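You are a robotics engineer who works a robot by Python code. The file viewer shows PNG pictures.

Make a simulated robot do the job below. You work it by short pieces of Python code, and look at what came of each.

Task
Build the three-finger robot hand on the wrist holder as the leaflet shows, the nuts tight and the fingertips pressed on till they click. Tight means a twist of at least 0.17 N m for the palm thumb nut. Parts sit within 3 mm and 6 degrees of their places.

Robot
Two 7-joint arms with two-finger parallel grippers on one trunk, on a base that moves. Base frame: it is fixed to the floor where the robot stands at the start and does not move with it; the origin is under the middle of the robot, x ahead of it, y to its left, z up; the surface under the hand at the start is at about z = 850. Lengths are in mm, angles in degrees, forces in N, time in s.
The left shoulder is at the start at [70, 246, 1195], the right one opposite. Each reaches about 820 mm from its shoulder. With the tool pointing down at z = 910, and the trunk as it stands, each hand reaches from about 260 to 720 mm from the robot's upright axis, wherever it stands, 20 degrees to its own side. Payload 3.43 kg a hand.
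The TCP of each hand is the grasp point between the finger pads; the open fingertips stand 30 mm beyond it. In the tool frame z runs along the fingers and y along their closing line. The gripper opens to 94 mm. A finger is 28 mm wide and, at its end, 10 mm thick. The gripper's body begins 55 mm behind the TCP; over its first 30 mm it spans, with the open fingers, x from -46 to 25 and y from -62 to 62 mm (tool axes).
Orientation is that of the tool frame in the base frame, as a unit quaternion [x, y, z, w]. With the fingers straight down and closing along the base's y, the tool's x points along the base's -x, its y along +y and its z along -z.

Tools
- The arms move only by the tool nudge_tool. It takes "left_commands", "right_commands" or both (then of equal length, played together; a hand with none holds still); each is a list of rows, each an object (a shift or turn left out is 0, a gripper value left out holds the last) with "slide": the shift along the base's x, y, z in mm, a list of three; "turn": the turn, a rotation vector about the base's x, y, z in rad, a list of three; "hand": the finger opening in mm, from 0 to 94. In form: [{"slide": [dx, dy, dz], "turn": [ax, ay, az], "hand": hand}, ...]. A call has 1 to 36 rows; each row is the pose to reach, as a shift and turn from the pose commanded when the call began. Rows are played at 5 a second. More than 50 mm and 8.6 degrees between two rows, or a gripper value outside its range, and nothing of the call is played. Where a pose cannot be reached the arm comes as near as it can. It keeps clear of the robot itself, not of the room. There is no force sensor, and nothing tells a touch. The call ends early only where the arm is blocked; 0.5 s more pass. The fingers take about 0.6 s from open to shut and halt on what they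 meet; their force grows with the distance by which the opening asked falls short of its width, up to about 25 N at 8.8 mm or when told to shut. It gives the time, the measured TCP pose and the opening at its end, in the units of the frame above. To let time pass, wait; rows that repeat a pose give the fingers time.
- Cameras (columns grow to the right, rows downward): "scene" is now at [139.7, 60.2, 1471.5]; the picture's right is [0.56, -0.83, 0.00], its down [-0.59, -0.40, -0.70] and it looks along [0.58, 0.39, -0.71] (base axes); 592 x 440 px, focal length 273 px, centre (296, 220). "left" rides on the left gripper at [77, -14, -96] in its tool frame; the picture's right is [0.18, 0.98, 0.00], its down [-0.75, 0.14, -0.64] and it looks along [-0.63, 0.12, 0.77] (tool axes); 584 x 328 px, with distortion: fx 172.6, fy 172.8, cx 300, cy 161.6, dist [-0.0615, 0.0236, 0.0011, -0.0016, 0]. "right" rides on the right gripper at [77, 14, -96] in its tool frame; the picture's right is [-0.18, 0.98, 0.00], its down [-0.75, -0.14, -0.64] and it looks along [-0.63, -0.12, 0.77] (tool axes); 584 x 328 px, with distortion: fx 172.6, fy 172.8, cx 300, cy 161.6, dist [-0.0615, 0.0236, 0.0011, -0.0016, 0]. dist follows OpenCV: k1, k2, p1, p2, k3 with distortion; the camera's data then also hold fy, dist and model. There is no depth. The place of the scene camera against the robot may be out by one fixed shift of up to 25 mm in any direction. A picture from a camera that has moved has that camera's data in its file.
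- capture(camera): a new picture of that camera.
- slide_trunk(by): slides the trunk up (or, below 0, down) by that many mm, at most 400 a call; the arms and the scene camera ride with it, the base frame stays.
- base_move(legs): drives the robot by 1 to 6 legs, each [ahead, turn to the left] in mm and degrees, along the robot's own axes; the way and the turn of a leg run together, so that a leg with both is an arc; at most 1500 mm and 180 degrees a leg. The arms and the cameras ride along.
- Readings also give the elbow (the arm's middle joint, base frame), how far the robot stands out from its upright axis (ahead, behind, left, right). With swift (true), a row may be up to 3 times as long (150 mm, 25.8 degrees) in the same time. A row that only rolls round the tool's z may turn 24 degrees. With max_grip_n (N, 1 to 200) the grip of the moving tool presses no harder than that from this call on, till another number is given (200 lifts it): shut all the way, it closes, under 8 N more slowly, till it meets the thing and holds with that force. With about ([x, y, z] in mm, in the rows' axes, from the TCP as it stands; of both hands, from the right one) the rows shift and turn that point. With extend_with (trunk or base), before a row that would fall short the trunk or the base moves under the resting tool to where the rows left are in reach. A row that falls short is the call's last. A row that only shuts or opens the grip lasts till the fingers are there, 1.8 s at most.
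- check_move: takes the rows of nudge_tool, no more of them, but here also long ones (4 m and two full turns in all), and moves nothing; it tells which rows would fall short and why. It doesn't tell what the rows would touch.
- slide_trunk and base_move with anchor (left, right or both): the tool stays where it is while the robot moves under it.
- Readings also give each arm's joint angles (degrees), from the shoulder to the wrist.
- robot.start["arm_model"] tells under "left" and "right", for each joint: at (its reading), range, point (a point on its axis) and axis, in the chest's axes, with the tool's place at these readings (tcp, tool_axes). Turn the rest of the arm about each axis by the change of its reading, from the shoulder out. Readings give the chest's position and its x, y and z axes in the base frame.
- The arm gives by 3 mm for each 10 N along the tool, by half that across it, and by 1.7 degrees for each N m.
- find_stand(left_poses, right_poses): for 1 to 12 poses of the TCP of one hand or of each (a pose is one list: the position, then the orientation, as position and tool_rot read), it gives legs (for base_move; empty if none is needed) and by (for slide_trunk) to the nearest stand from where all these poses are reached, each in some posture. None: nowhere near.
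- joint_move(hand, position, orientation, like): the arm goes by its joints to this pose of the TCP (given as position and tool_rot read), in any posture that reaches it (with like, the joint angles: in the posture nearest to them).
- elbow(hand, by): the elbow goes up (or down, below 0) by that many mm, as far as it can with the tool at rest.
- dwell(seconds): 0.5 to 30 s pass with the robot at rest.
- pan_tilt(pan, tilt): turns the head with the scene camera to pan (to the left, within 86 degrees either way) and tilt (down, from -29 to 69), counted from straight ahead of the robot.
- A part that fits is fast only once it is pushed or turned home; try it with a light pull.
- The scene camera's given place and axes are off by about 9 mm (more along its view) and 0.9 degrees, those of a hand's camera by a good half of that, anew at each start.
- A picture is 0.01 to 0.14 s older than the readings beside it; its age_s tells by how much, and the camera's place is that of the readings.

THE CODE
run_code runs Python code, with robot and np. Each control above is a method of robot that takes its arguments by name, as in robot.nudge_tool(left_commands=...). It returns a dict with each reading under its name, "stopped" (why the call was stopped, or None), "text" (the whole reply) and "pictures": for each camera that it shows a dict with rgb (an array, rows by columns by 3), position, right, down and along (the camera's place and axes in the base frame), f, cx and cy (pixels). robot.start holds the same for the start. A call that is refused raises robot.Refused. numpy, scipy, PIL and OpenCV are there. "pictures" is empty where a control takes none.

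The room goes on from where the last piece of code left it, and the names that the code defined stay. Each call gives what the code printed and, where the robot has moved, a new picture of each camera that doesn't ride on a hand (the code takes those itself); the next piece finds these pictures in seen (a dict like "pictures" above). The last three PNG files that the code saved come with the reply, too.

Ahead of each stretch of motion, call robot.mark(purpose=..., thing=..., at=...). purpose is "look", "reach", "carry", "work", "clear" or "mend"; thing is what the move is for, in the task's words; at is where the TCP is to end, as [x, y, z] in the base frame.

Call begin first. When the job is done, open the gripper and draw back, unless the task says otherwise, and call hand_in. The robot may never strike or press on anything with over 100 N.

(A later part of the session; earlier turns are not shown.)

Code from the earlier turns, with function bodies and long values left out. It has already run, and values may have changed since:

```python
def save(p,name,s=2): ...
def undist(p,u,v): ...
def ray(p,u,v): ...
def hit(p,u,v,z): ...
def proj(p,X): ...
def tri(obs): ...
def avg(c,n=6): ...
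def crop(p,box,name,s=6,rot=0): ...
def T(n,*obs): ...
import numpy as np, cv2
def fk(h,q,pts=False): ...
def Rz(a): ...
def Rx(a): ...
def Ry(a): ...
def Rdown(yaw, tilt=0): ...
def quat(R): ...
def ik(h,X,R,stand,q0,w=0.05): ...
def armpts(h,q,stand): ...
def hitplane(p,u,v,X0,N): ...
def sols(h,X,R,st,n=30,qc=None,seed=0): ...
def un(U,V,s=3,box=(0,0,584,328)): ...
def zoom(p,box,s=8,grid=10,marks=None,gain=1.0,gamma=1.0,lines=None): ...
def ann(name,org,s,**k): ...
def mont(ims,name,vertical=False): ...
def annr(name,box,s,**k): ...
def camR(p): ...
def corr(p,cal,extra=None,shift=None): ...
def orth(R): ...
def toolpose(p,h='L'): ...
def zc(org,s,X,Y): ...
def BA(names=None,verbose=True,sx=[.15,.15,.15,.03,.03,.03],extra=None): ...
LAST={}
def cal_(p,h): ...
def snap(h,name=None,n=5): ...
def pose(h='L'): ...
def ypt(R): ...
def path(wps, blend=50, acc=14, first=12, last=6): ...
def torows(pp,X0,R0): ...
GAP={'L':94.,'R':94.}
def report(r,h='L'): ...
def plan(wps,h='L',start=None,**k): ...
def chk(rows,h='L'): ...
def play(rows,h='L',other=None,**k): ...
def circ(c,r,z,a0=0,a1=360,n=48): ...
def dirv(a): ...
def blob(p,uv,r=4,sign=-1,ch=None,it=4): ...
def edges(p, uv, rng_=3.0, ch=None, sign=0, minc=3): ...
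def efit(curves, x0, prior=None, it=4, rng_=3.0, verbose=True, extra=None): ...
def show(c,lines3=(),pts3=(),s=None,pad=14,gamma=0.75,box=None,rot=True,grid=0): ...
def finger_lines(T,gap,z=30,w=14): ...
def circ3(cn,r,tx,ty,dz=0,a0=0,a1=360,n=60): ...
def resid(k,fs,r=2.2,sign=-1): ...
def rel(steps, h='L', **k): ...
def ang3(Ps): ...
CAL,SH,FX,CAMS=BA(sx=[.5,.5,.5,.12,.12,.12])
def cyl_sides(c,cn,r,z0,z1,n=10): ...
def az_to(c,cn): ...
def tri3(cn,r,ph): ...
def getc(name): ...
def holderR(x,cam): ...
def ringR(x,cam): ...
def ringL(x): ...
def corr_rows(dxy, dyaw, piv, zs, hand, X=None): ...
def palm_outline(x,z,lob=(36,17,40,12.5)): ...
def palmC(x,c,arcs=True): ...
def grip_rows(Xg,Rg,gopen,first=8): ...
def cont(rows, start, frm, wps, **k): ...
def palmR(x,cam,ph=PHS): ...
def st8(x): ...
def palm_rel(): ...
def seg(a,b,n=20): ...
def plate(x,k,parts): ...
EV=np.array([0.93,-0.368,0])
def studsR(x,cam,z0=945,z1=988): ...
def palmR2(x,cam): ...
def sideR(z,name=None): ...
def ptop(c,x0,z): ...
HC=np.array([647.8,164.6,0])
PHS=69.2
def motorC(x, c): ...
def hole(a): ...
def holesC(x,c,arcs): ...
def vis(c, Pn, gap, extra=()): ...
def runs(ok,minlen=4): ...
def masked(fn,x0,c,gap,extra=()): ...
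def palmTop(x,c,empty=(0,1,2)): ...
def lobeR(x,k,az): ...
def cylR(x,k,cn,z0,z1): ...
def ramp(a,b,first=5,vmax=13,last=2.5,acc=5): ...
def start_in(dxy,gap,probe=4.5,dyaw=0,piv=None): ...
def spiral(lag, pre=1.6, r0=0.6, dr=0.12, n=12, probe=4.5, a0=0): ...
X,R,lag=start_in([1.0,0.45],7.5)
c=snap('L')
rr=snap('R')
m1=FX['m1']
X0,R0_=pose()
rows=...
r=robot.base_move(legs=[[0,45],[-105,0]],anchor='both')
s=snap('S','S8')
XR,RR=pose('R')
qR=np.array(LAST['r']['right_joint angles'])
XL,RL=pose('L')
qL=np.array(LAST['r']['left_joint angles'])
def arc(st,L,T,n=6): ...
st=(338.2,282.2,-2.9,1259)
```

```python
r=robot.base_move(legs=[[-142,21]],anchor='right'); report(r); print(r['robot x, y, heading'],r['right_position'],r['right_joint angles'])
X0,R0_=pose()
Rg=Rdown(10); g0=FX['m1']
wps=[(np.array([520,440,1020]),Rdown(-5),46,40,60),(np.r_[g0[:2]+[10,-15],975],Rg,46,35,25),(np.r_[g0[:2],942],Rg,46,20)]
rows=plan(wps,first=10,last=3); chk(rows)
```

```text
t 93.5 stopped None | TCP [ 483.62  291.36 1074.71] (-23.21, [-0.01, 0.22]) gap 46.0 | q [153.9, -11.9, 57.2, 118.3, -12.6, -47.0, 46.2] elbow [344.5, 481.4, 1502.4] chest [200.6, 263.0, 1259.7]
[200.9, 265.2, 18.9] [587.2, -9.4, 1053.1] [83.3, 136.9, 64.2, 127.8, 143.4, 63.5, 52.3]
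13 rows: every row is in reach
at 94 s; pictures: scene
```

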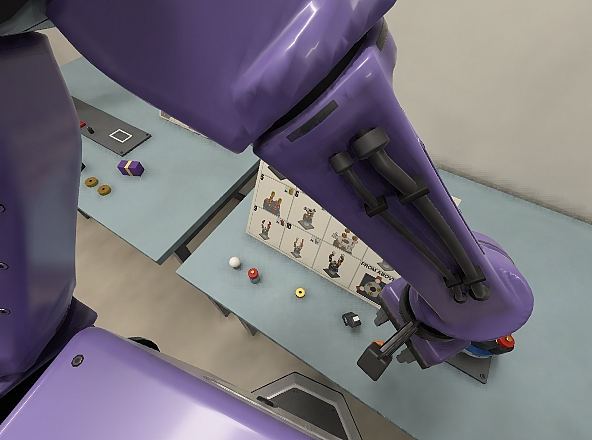

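```python
X,R=play(rows)
c=snap('L','L16')
xm=efit(lambda x:motorC(x,c),[*g0[:2],851.3,11.4],prior=[3,3,.7,.3])
show(c,[l for _,l,_ in motorC(xm,c)],s=10).save('a.png')
crop(c,(0,0,584,220),'b.png',3,180)
```

```text
t 96.5 stopped None | TCP [446.64 600.84 941.87] (9.84, [0.08, -0.06]) gap 46.0 | q [139.6, 4.6, 2.1, 134.4, -41.1, -8.2, 34.6] elbow [379.7, 608.4, 1463.0] chest [200.3, 263.3, 1259.7]
fit [447.89 599.04 851.25  11.3 ] med|r| px 0.18 n 61
at 97 s; pictures: scene, a.png, b.png
```

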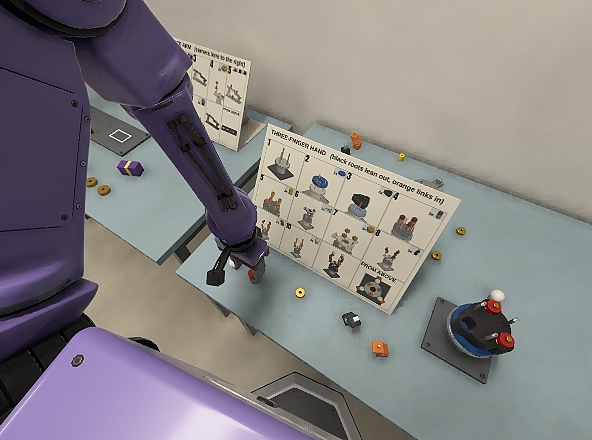

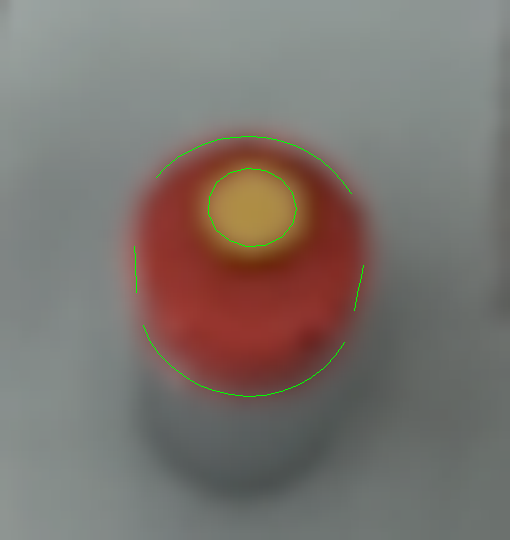

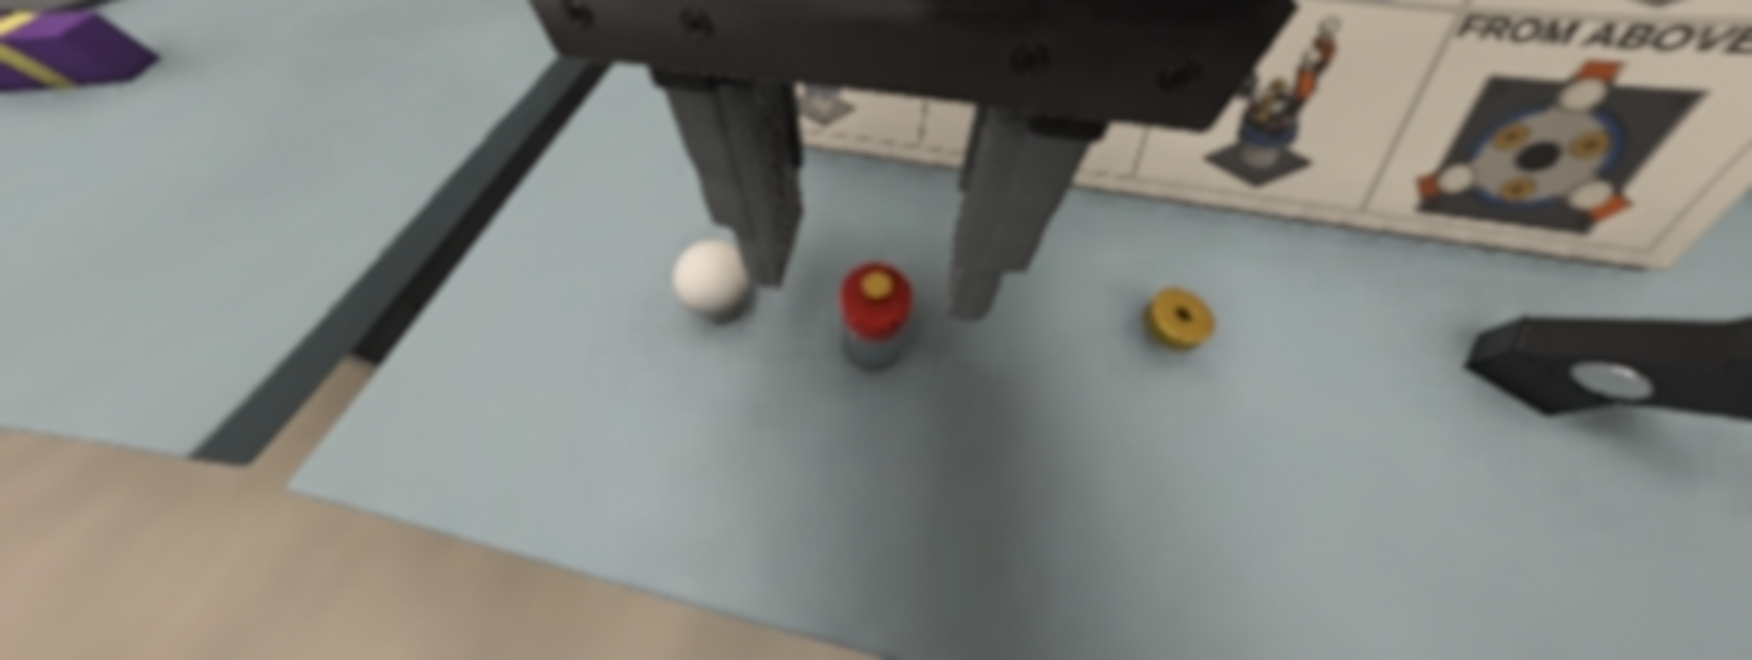

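```python
Xg=np.r_[xm[:2],xm[2]+60.8]; Rp=Rdown(39.2)
rows,st0=grip_rows(Xg,Rg,46)
tg=np.r_[hole(129.2)[:2],965.2+60.8+7]
rows=cont(rows,st0,(Xg,Rg,0),[(Xg+[3,-3,65],Rg,0,35,30),(np.array([520,430,1035]),Rdown(20),0,45,100),(np.r_[tg[:2]+[-4,5],1070],Rp,0,35,25),(tg,Rp,0,18)],first=6,last=3)
print(len(rows)); chk(rows); robot.mark(purpose='carry',thing='motor',at=tg.round().tolist())
X,R=play(rows)
c=snap('L','L17'); k=snap('R','R17')
xm2=efit(lambda x:motorC(x,c),[*X[:2],X[2]-60.8,11.3],prior=[3,3,.7,.2]); print(R.T@(xm2[:3]-X))
x0=[*HC[:2],965.0,PHS]
def caps(x,c,which):
    out=[]
    for a in which:
        lc=np.r_[x[:2],0]+34*dirv(x[3]-69.2+a); out+=motorC([*lc[:2],x[2]-30,11.3],c)
    return out
fn=masked(lambda x:palmTop(x,c,(0,))+caps(x,c,(9.2,249.2)),x0,c,23,[((-12,-12,15),(12,12,61))])
xh=efit(fn,x0,prior=[2,2,.5,.3],rng_=2.5)
print('pocket - motor',(np.r_[xh[:2],0]+34*dirv(xh[3]+60))[:2]-xm2[:2])
a=show(c,[l for _,l,_ in fn(xh)+motorC(xm2,c)],s=7,gamma=.55,pad=30)
st_=efit(lambda x:studsR(x,k,980,990),[-1,2.85],prior=[3,.3],rng_=2)
mr=efit(lambda x:cylR(x,k,hole(129.2),980,996),[st_[0],11.6],prior=[3,.2],rng_=2)
mont([a,show(k,[l for _,l,_ in studsR(st_,k,980,990)+cylR(mr,k,hole(129.2),980,996)]+[circ(hole(129.2)+st_[0]*EV,12.2,964.6)],s=10)],'a.png')
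```

```text
22
22 rows: every row is in reach
t 103.9 stopped None | TCP [ 625.02  190.95 1032.69] (39.14, [-0.31, -0.13]) gap 23.1 | q [106.2, -22.2, 68.4, 69.3, -40.3, -83.8, 128.7] elbow [469.8, 471.5, 1319.4] chest [200.6, 263.1, 1259.4]
fit [624.05 190.37 972.38  10.96] med|r| px 0.28 n 61
[ 0.77580684  0.06643475 60.31646772]
fit [649.01 164.85 965.06  69.13] med|r| px 0.39 n 96
pocket - motor [3.50287212 0.85434967]
fit [-1.39  3.07] med|r| px 0.30 n 97
fit [-3.72 11.34] med|r| px 0.27 n 26
at 104 s; pictures: scene, a.png
```

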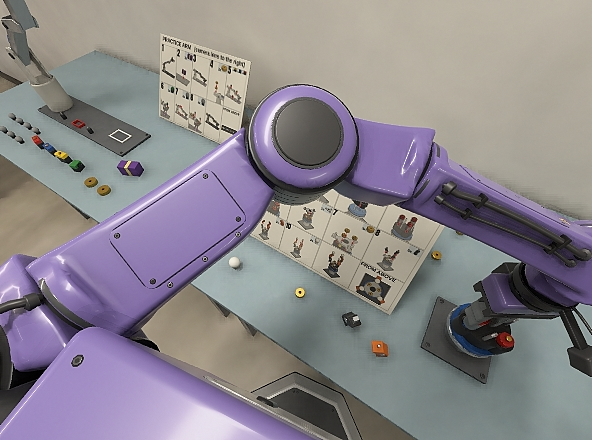

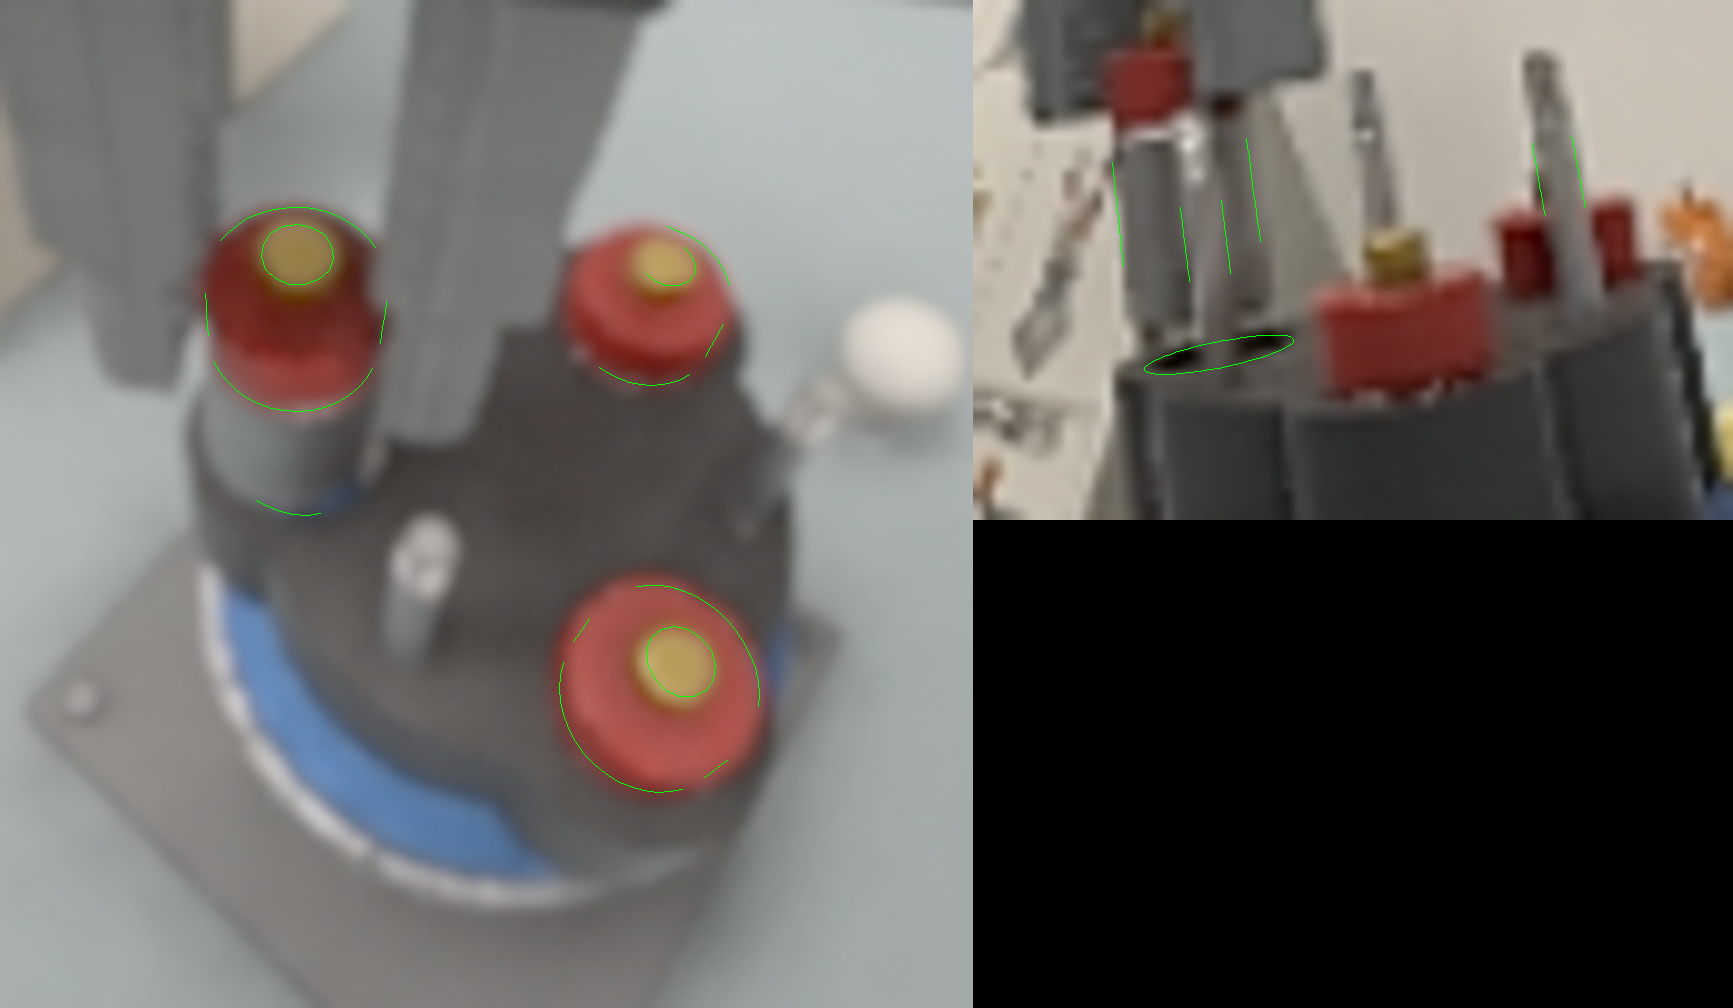

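```python
X,R,lag=start_in([3.35,0.7],7.3)
if lag<2:
    X,R=rel([([0,0,z],0) for z in ramp(0,-(30-4.5+1.2))])
c=snap('L'); rr=snap('R')
mont([show(c,box=(200,20,400,180),s=4,gamma=0.5),show(rr,box=(240,0,360,130),s=6)],'a.png')
```

```text
t 105.3 stopped None | TCP [ 628.81  192.   1021.77] (39.22, [-0.44, -0.14]) gap 23.1 | q [102.4, -21.9, 69.7, 67.9, -43.7, -85.5, 129.4] elbow [472.8, 474.3, 1305.7] chest [200.0, 262.0, 1258.3]
lag 0.87
t 106.4 stopped None | TCP [628.53 192.12 996.48] (39.29, [-0.21, -0.23]) gap 23.1 | q [100.3, -23.0, 66.9, 66.8, -45.6, -82.3, 128.2] elbow [472.5, 468.3, 1294.6] chest [200.0, 264.5, 1259.8]
at 106 s; pictures: scene, a.png
```

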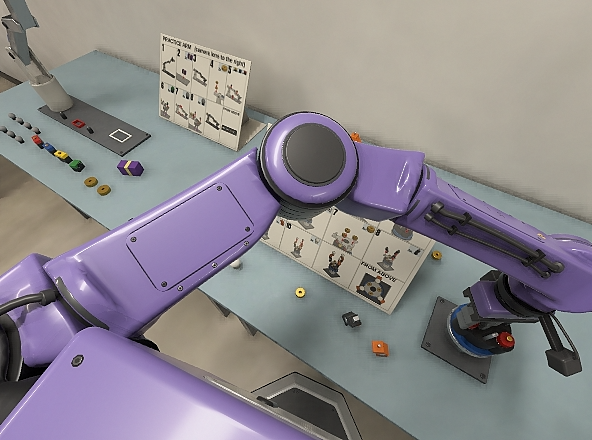

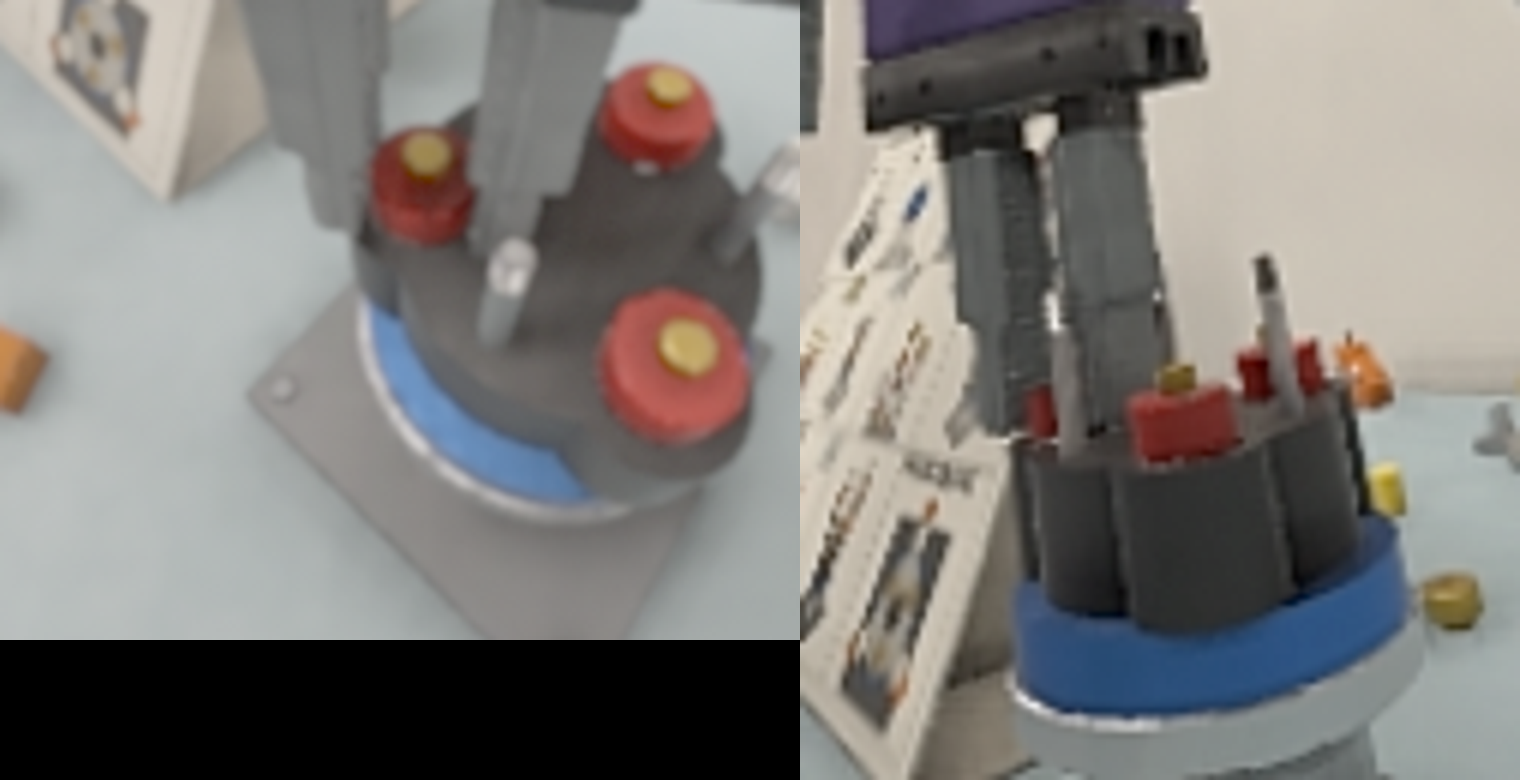

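```python
X0,R0_=pose(); GAP['L']=34
robot.mark(purpose='clear',thing='motor',at=[640,185,1065])
rows=[dict(slide=[0,0,1.5],hand=34)]+plan([(X0+[0,0,50],R0_,34,35,14),(np.array([645,185,1068]),Rdown(25),36,35)],first=8,last=8)
X,R=play(rows)
robot.mark(purpose='reach',thing='spacer',at=[867,435,891])
r=robot.base_move(legs=[[148,-44]],anchor='both'); report(r); print(r['robot x, y, heading'],r['right_position'],r['right_joint angles'])
k=CAMS['L14']
print([hit(k,*zc((0,0),3,*a),851.3).round(1) for a in [(1160,592),(1410,290),(1660,5)]])
k=getc('L4'); print([hit(k,*zc((0,0),3,*a),851.3).round(1) for a in [(10,280),(560,402),(1200,545),(1480,600)]])
k=CAMS['L14']; print('y1',hit(k,*blob(k,proj(k,FX['y1'])[0],3,-1,ch=[0,0,1]),871.3),FX['y1'],FX['y2'],FX['y3'])
```

```text
t 108.3 stopped None | TCP [ 643.33  185.09 1065.93] (24.77, [0.09, 0.03]) gap 36.0 | q [101.0, -22.7, 77.9, 62.1, -44.0, -96.7, 117.7] elbow [468.9, 470.7, 1303.8] chest [199.7, 263.8, 1260.3]
t 115.4 stopped None | TCP [ 645.85  181.38 1067.96] (24.21, [0.25, 0.22]) gap 36.0 | q [122.8, 30.8, 63.3, 135.4, -53.4, -77.0, 166.5] elbow [775.8, 459.8, 1393.3] chest [344.1, 254.9, 1260.9]
[344.1, 253.4, -25.9] [584.7, -13.2, 1052.6] [89.7, 83.4, 61.5, 128.8, 144.1, 51.1, 63.3]
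[array([1104.1,  479.3,  851.3]), array([1076.5,  666.5,  851.3]), array([1061.5,  738.9,  851.3])]
[array([1180.9,  -25.3,  851.3]), array([1152.5,  154.1,  851.3]), array([1097.8,  496.3,  851.3]), array([1055.2,  717.1,  851.3])]
y1 [1066.71205577  536.87382331  871.3       ] [1065.73836267  538.12999237  870.03044135] [867.35409406 434.56681949 870.53727297] [811.10177334 505.88710025 870.82829689]
at 115 s; pictures: scene
```

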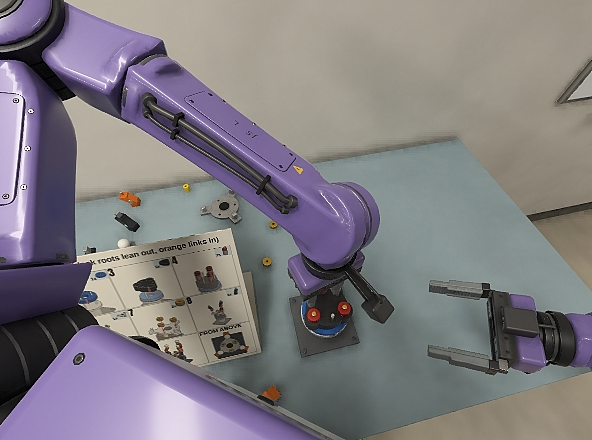

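```python
Rg=Rdown(-21); g0=FX['y2']
rows=plan([(np.array([860,235,1070]),Rdown(-5),36,45,100),(np.r_[g0[:2]+[5,-25],1000],Rg,36,45,40),(np.r_[g0[:2],918],Rg,36,30)],first=10,last=3)
chk(rows); X,R=play(rows)
c=snap('L','L18')
YEL=[.5,.5,-1]
def spacerC(x,c,h=20):
    a=az_to(c,x)
    return [(c,circ(x,x[3],x[2]+h,a+100,a+260,16),dict(ch=YEL)),(c,circ(x,x[3],x[2],a-70,a+70,14),dict(ch=YEL))]+[(c,l,dict(ch=YEL)) for l in cyl_sides(c,x,x[3],x[2]+2,x[2]+h-2,6)]
xs=efit(lambda x:spacerC(x,c),[*g0[:2],851.3,7.5],prior=[3,3,.7,1])
xb=efit(lambda x:[(c,circ(x,x[2],xs[2]+20,0,360,20),dict(ch=[1,1,0]))],[*xs[:2],3.3],rng_=2)
show(c,[l for _,l,_ in spacerC(xs,c)]+[circ(xb,xb[2],xs[2]+20)],s=14).save('a.png')
```

```text
14 rows: every row is in reach
t 118.7 stopped None | TCP [866.85 435.09 915.3 ] (-20.49, [-0.25, -0.14]) gap 36.0 | q [107.6, 84.0, 45.1, 116.0, -79.2, -76.3, 60.2] elbow [687.3, 678.1, 1257.0] chest [344.1, 255.3, 1258.4]
fit [868.31 435.63 851.14   7.52] med|r| px 0.12 n 46
fit [867.9  435.82   2.92] med|r| px 0.03 n 20
at 119 s; pictures: scene, a.png
```

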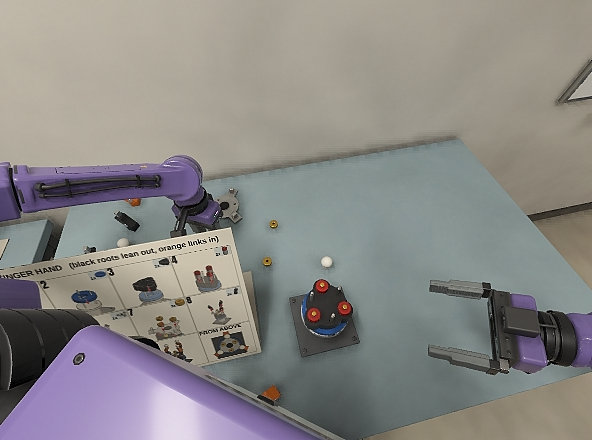

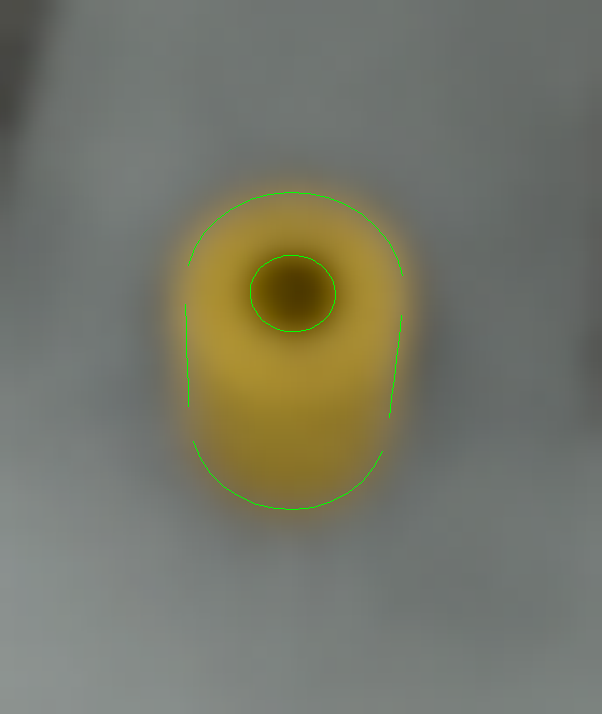

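```python
r=robot.elbow(hand='left',by=130); X1,R1_=report(r)
c=snap('L'); xs=efit(lambda x:spacerC(x,c),[*xs[:2],851.3,7.5],prior=[3,3,.7,.3])
def stud(a): return HC+31*dirv(a)
HC=np.array([648.0,164.5,0])
Xg=np.r_[xs[:2],xs[2]+40.6]
rows,st0=grip_rows(Xg,Rg,36)
tg=np.r_[stud(309.2)[:2],1001.5+40.6+5]
rows=cont(rows,st0,(Xg,Rg,0),[(Xg+[3,-3,85],Rg,0,35,40),(np.array([850,190,1060]),Rg,0,45,110),(np.r_[tg[:2]+[3,0],1078],Rg,0,35,20),(tg,Rg,0,15)],first=6,last=3)
print(len(rows)); chk(rows); robot.mark(purpose='carry',thing='spacer',at=tg.round().tolist())
X,R=play(rows)
c=snap('L','L19',8); k=snap('R','R19',8)
mont([show(c,[spacerC([*X[:2],X[2]-40.6,7.5],c)[i][1] for i in range(4)]+[circ(stud(a),3,z) for a in (69.2,189.2,309.2) for z in (965.2,1001.5)],s=8,gamma=0.6,pad=25),show(k,box=(250,25,350,115),s=9)],'a.png')
```

```text
t 120.7 stopped None | TCP [866.58 433.39 914.81] (-20.93, [-0.17, -0.15]) gap 36.0 | q [138.6, 49.4, -3.4, 115.7, -65.1, -38.5, 47.0] elbow [743.0, 580.3, 1382.5] chest [345.5, 254.6, 1260.7]
fit [868.05 434.73 851.15   7.48] med|r| px 0.12 n 46
22
22 rows: every row is in reach
t 126.1 stopped None | TCP [ 668.32  140.62 1049.48] (-20.97, [-0.02, -0.04]) gap 14.9 | q [147.4, 2.4, 41.6, 125.5, -28.3, -43.2, 85.3] elbow [670.9, 364.4, 1492.2] chest [345.4, 254.9, 1260.4]
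at 126 s; pictures: scene, a.png
```

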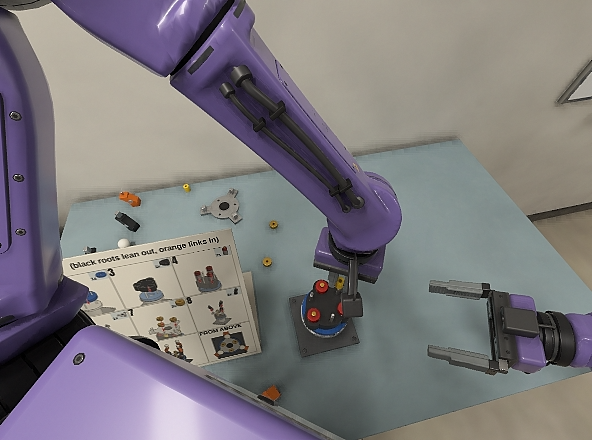

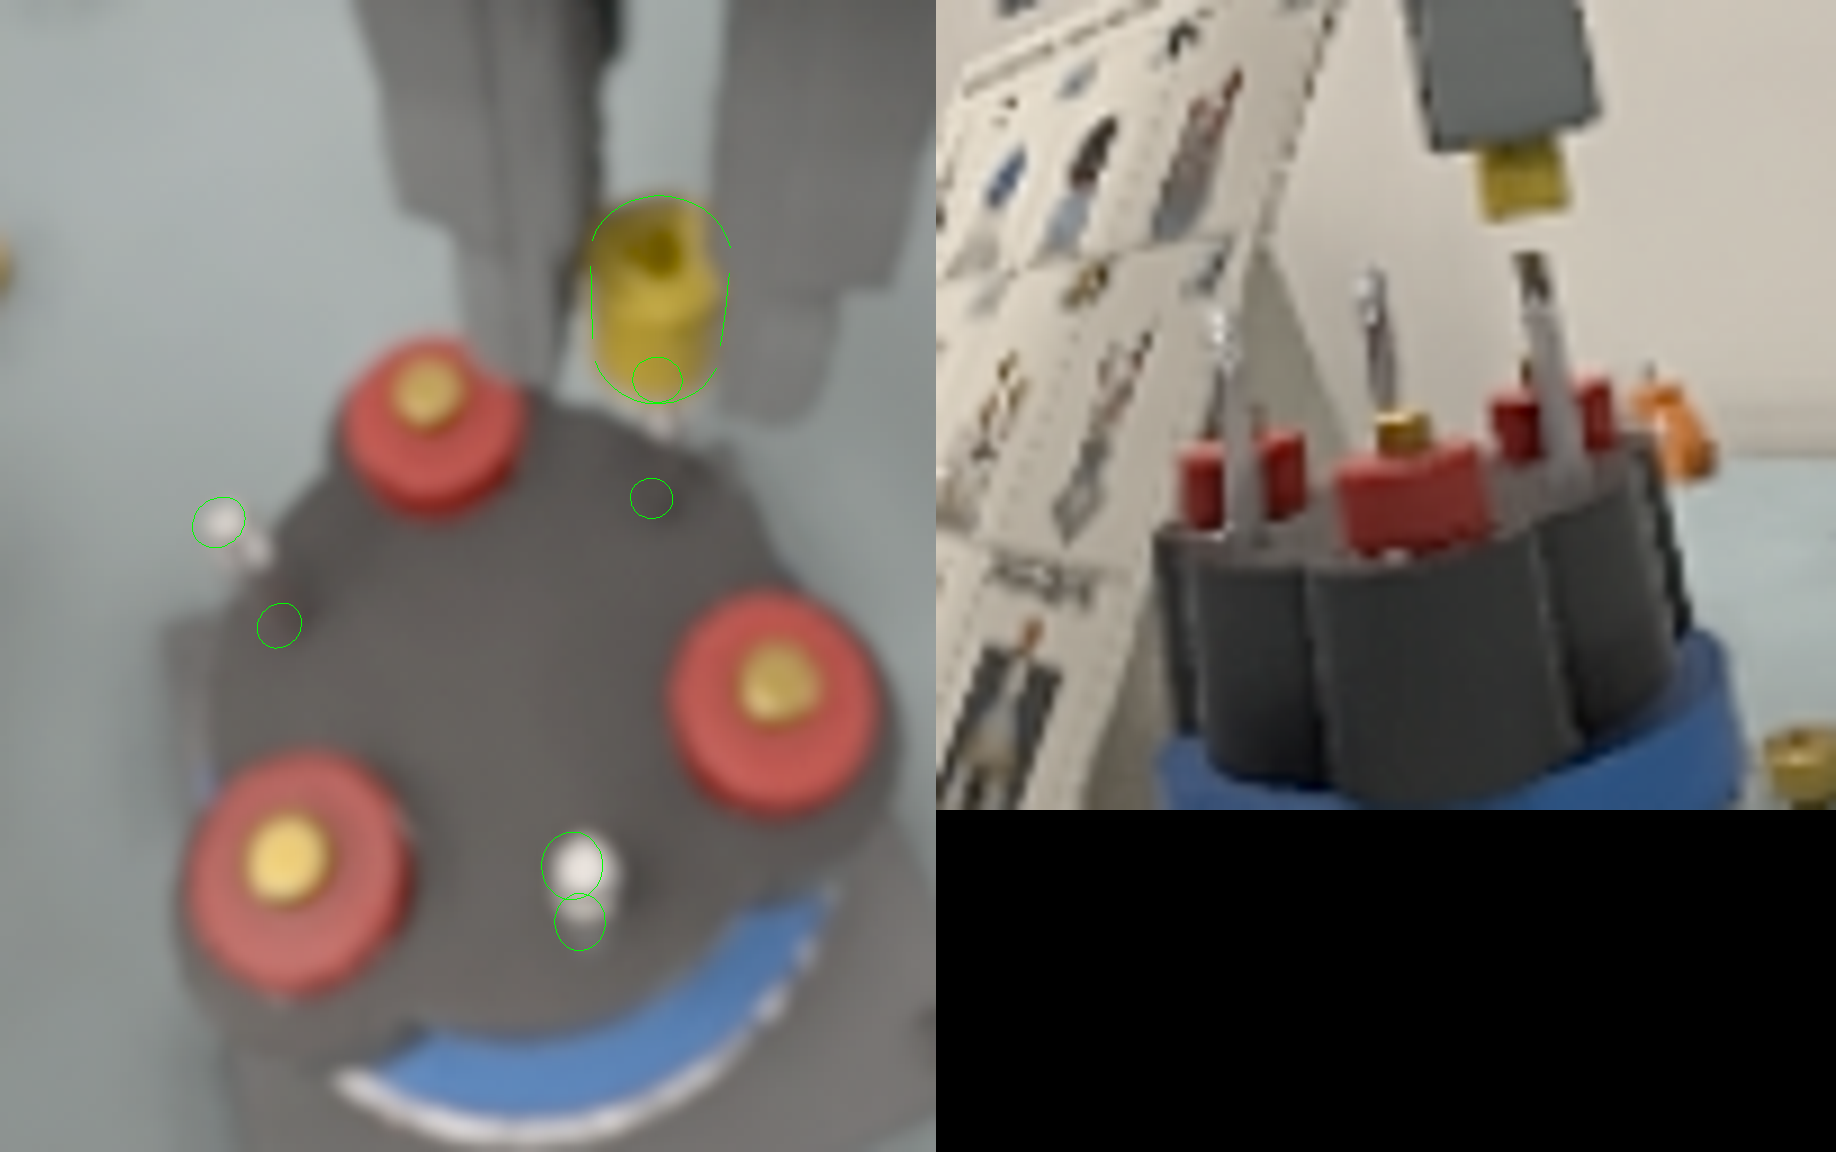

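```python
ZS=1001.4
def stud_tops(c,angs,hc=None):
    hc=HC if hc is None else hc; out={}
    for a in angs:
        p0=np.r_[(hc+31*dirv(a))[:2],ZS]
        f=lambda x:[(c,circ(x,x[2],ZS,az_to(c,p0)+70,az_to(c,p0)+290,20),{})]
        y=efit(f,[*p0[:2],2.9],prior=[3,3,.25],rng_=2.2,verbose=False)
        b=hit(c,*blob(c,proj(c,np.r_[y[:2],ZS])[0],4.5,1),ZS)
        out[a]=(y,b); print(' stud',a,'edge',(y[:2]-p0[:2]).round(2),'r %.2f'%y[2],'blob',(b[:2]-p0[:2]).round(2))
    return out
def held_spacer(c,dz=40.6):
    X,R=c['T']; p0=X+R@[0,0.3,dz-20]-[0,0,20]
    fn=masked(lambda x:spacerC([*x[:3],7.5],c),p0,c,15)
    y=efit(fn,p0,prior=[2,2,.7],verbose=False); print(' spacer',y.round(2),'in hand',(R.T@(y-X)).round(2)); return y,fn
def side_pair(k,cn,r1,z1,r2,z2,ch=None):
    # lateral offset of a held cylinder (r2) from a standing one (r1), across the watcher's line of sight
    a=az_to(k,cn); e=dirv(a+90); 
    f=lambda x,z,o:[(k,l,o) for l in cyl_sides(k,cn+x[0]*e,x[1],z[0],z[1],12)]
    p1=efit(lambda x:f(x,z1,{}),[-1,r1],prior=[3,.3],rng_=2,verbose=False); p2=efit(lambda x:f(x,z2,{}),[-1,r2],prior=[3,.3],rng_=2,verbose=False)
    print(' side: target',p1.round(2),'held',p2.round(2),'-> shift %.2f along'%(p1[0]-p2[0]),e.round(2))
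    return p1[0]-p2[0],e,[l for _,l,_ in f(p1,z1,{})+f(p2,z2,{})]
t=stud_tops(c,(69.2,189.2)); ys,fn=held_spacer(c)
print('stud-spacer',(stud(309.2)[:2]+np.mean([v[0][:2]-stud(a)[:2] for a,v in t.items()],0)-ys[:2]).round(2))
d,e,ln=side_pair(k,stud(309.2),2.9,(985,999),7.5,(ys[2]+2,ys[2]+9))
mont([show(c,[l for _,l,_ in fn(ys)]+[circ(v[0],v[0][2],ZS) for v in t.values()],s=9),show(k,ln,s=14)],'a.png')
```

```text
stud 69.2 edge [-0.13 -0.7 ] r 1.86 blob [-0.08 -0.73]
 stud 189.2 edge [-0.58 -1.09] r 2.58 blob [-0.27 -1.14]
 spacer [ 669.9   140.15 1006.09] in hand [-1.65  0.16 43.4 ]
stud-spacer [-2.66 -0.57]
 side: target [-1.3  2.8] held [-0.07  7.62] -> shift -1.24 along [ 0.88 -0.47  0.  ]
at 126 s; pictures: a.png
```

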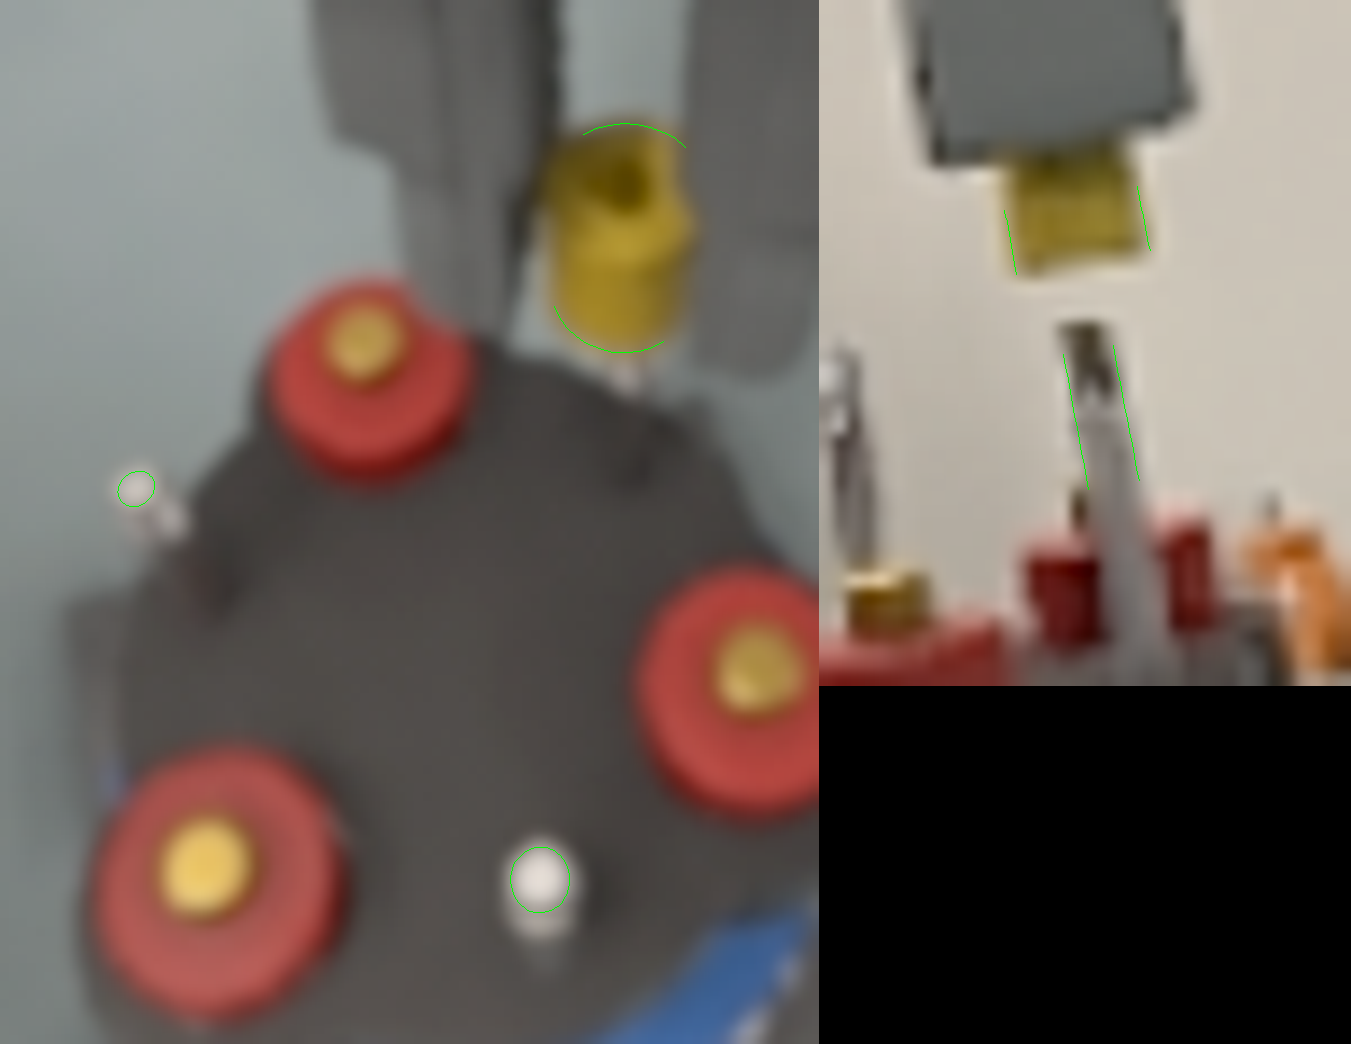

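```python
def combine(dL,R,dR,e):
    l=R[:2,1]/np.linalg.norm(R[:2,1]); A=np.array([l,e[:2]]); d=np.linalg.solve(A,[np.dot(dL[:2],l),dR]); print(' shift',d.round(2)); return d
dd=combine(np.array([-2.66,-0.57]),R,d,e)
X,R,lag=start_in(dd,14.3)
if lag<2:
    X,R=rel([([0,0,z],0) for z in ramp(0,1009-X[2])])
c=snap('L'); rr=snap('R')
mont([show(c,box=(200,20,400,180),s=4,gamma=0.5),show(rr,box=(240,0,360,130),s=6)],'a.png')
```

```text
shift [-1.86 -0.88]
t 127.7 stopped None | TCP [ 665.76  140.09 1029.2 ] (-21.03, [-0.04, 0.17]) gap 14.9 | q [145.4, -0.7, 40.4, 124.9, -30.2, -39.3, 85.4] elbow [668.6, 347.1, 1484.8] chest [345.6, 254.8, 1260.4]
lag -1.48
t 128.6 stopped None | TCP [ 665.73  140.6  1010.74] (-20.93, [0.04, 0.03]) gap 14.9 | q [143.5, -3.6, 38.8, 124.5, -32.2, -35.3, 85.5] elbow [668.3, 330.4, 1479.5] chest [345.2, 254.1, 1260.7]
at 129 s; pictures: scene, a.png
```

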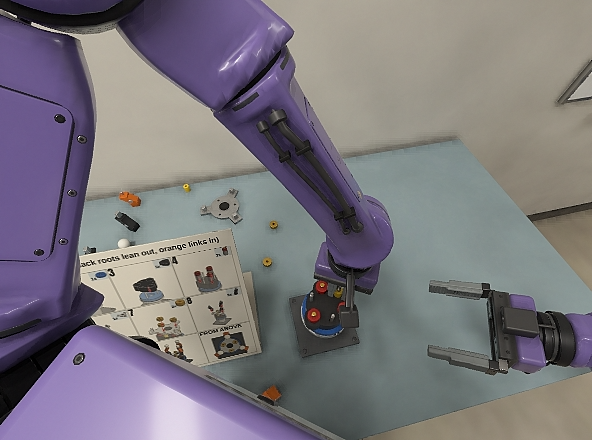

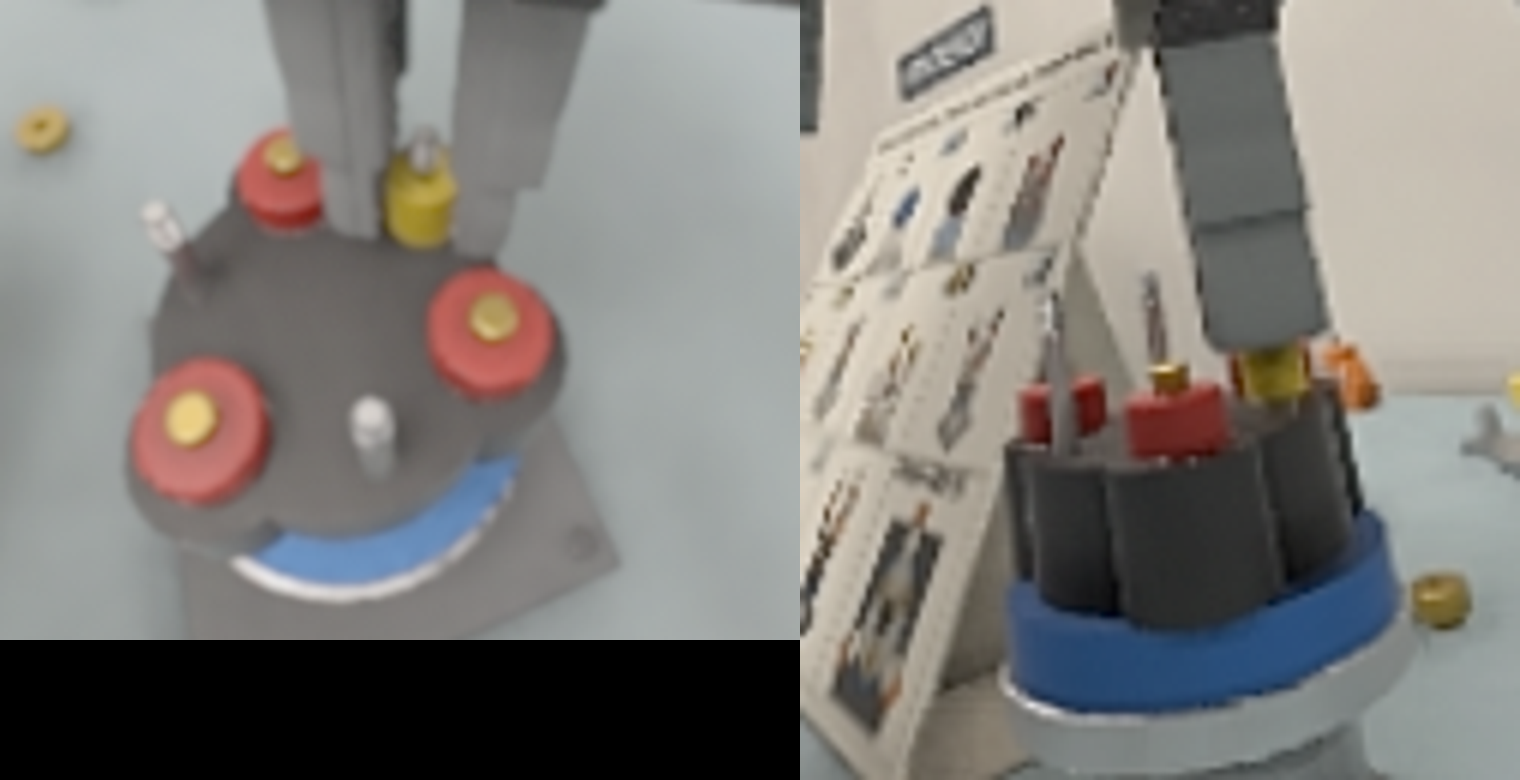

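```python
X0,R0_=pose(); GAP['L']=24
Rg=Rdown(-70); g0=FX['y3']
robot.mark(purpose='clear',thing='spacer',at=[666,140,1055])
rows=[dict(slide=[0,0,-1.5],hand=0),dict(slide=[0,0,-1.5],hand=24)]+plan([(X0+[0,0,48],R0_,24,35,12),(np.array([865,200,1065]),Rdown(-35),36,45,110),(np.r_[g0[:2]+[25,-30],1020],Rg,36,45,50),(np.r_[g0[:2],918],Rg,36,30)],first=8,last=3)
chk(rows); robot.mark(purpose='reach',thing='spacer',at=[811,506,892])
X,R=play(rows)
c=snap('L','L20'); rr=snap('R')
xs=efit(lambda x:spacerC(x,c),[*g0[:2],851.3,7.5],prior=[3,3,.7,.3])
mont([show(c,[l for _,l,_ in spacerC(xs,c)],s=8,pad=30),show(rr,box=(250,25,350,115),s=8)],'a.png')
```

```text
20 rows: every row is in reach
t 133.3 stopped None | TCP [809.48 505.38 918.06] (-69.84, [0.19, 0.06]) gap 36.2 | q [147.0, 38.3, -26.6, 126.6, -62.4, -16.1, -18.2] elbow [727.2, 555.1, 1426.2] chest [344.7, 253.8, 1260.3]
fit [810.53 504.46 851.34   7.54] med|r| px 0.11 n 46
at 133 s; pictures: scene, a.png
```

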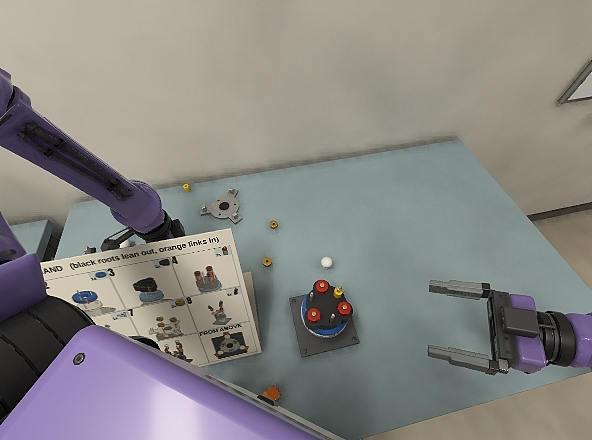

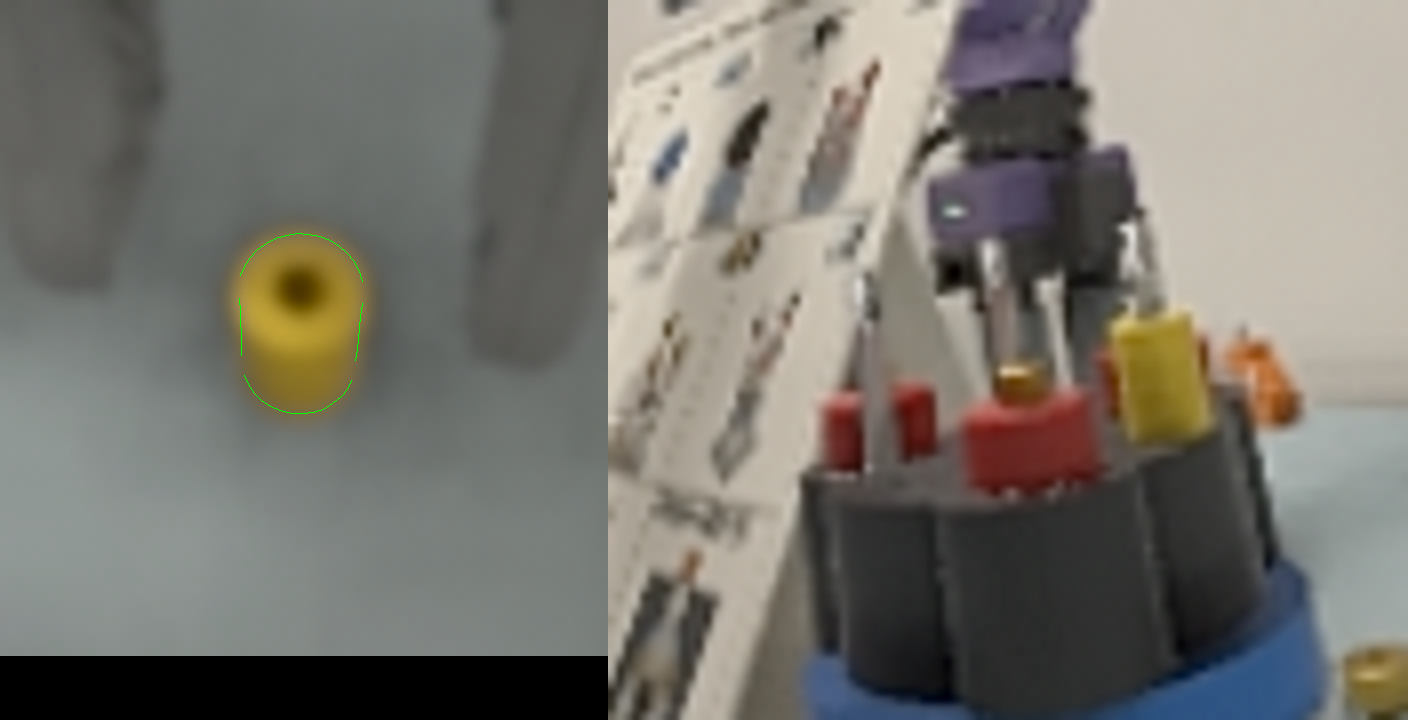

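```python
Xg=np.r_[xs[:2],xs[2]+40.6]; Rp=Rdown(-21)
rows,st0=grip_rows(Xg,Rg,36)
tg=np.r_[stud(69.2)[:2],1001.5+40.6+5]
rows=cont(rows,st0,(Xg,Rg,0),[(Xg+[5,-5,80],Rg,0,35,35),(np.array([880,215,1060]),Rdown(-45),0,45,110),(np.r_[tg[:2]+[3,-2],1078],Rp,0,35,20),(tg,Rp,0,15)],first=6,last=3)
print(len(rows)); chk(rows); robot.mark(purpose='carry',thing='spacer',at=tg.round().tolist())
X,R=play(rows)
c=snap('L','L21',8); k=snap('R','R21',8)
t=stud_tops(c,(189.2,309.2)); ys,fn=held_spacer(c)
dL=(stud(69.2)[:2]+np.mean([v[0][:2]-stud(a)[:2] for a,v in t.items()],0)-ys[:2]); print('stud-spacer',dL.round(2))
d,e,ln=side_pair(k,stud(69.2),2.9,(987,999),7.5,(X[2]-39,X[2]-33))
dd=combine(dL,R,d,e)
mont([show(c,[l for _,l,_ in fn(ys)]+[circ(v[0],v[0][2],ZS) for v in t.values()],s=8),show(k,ln,s=14)],'a.png')
```

```text
24
24 rows: every row is in reach
t 139.0 stopped None | TCP [ 660.13  193.23 1046.66] (-20.96, [-0.25, 0.02]) gap 14.9 | q [163.5, -8.1, 33.1, 136.1, 2.6, -29.9, 50.8] elbow [584.7, 346.3, 1522.8] chest [344.7, 253.9, 1260.3]
 stud 189.2 edge [-0.49  0.01] r 3.05 blob [-0.38  0.26]
 stud 309.2 edge [-1.48  0.08] r 3.00 blob [-5.08  3.29]
 spacer [ 658.91  193.81 1005.79] in hand [ 1.17  0.15 40.87]
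stud-spacer [-0.89 -0.28]
 side: target [-1.06  2.59] held [-2.18  7.72] -> shift 1.12 along [ 0.92 -0.38  0.  ]
 shift [ 0.82 -0.94]
at 139 s; pictures: scene, a.png
```

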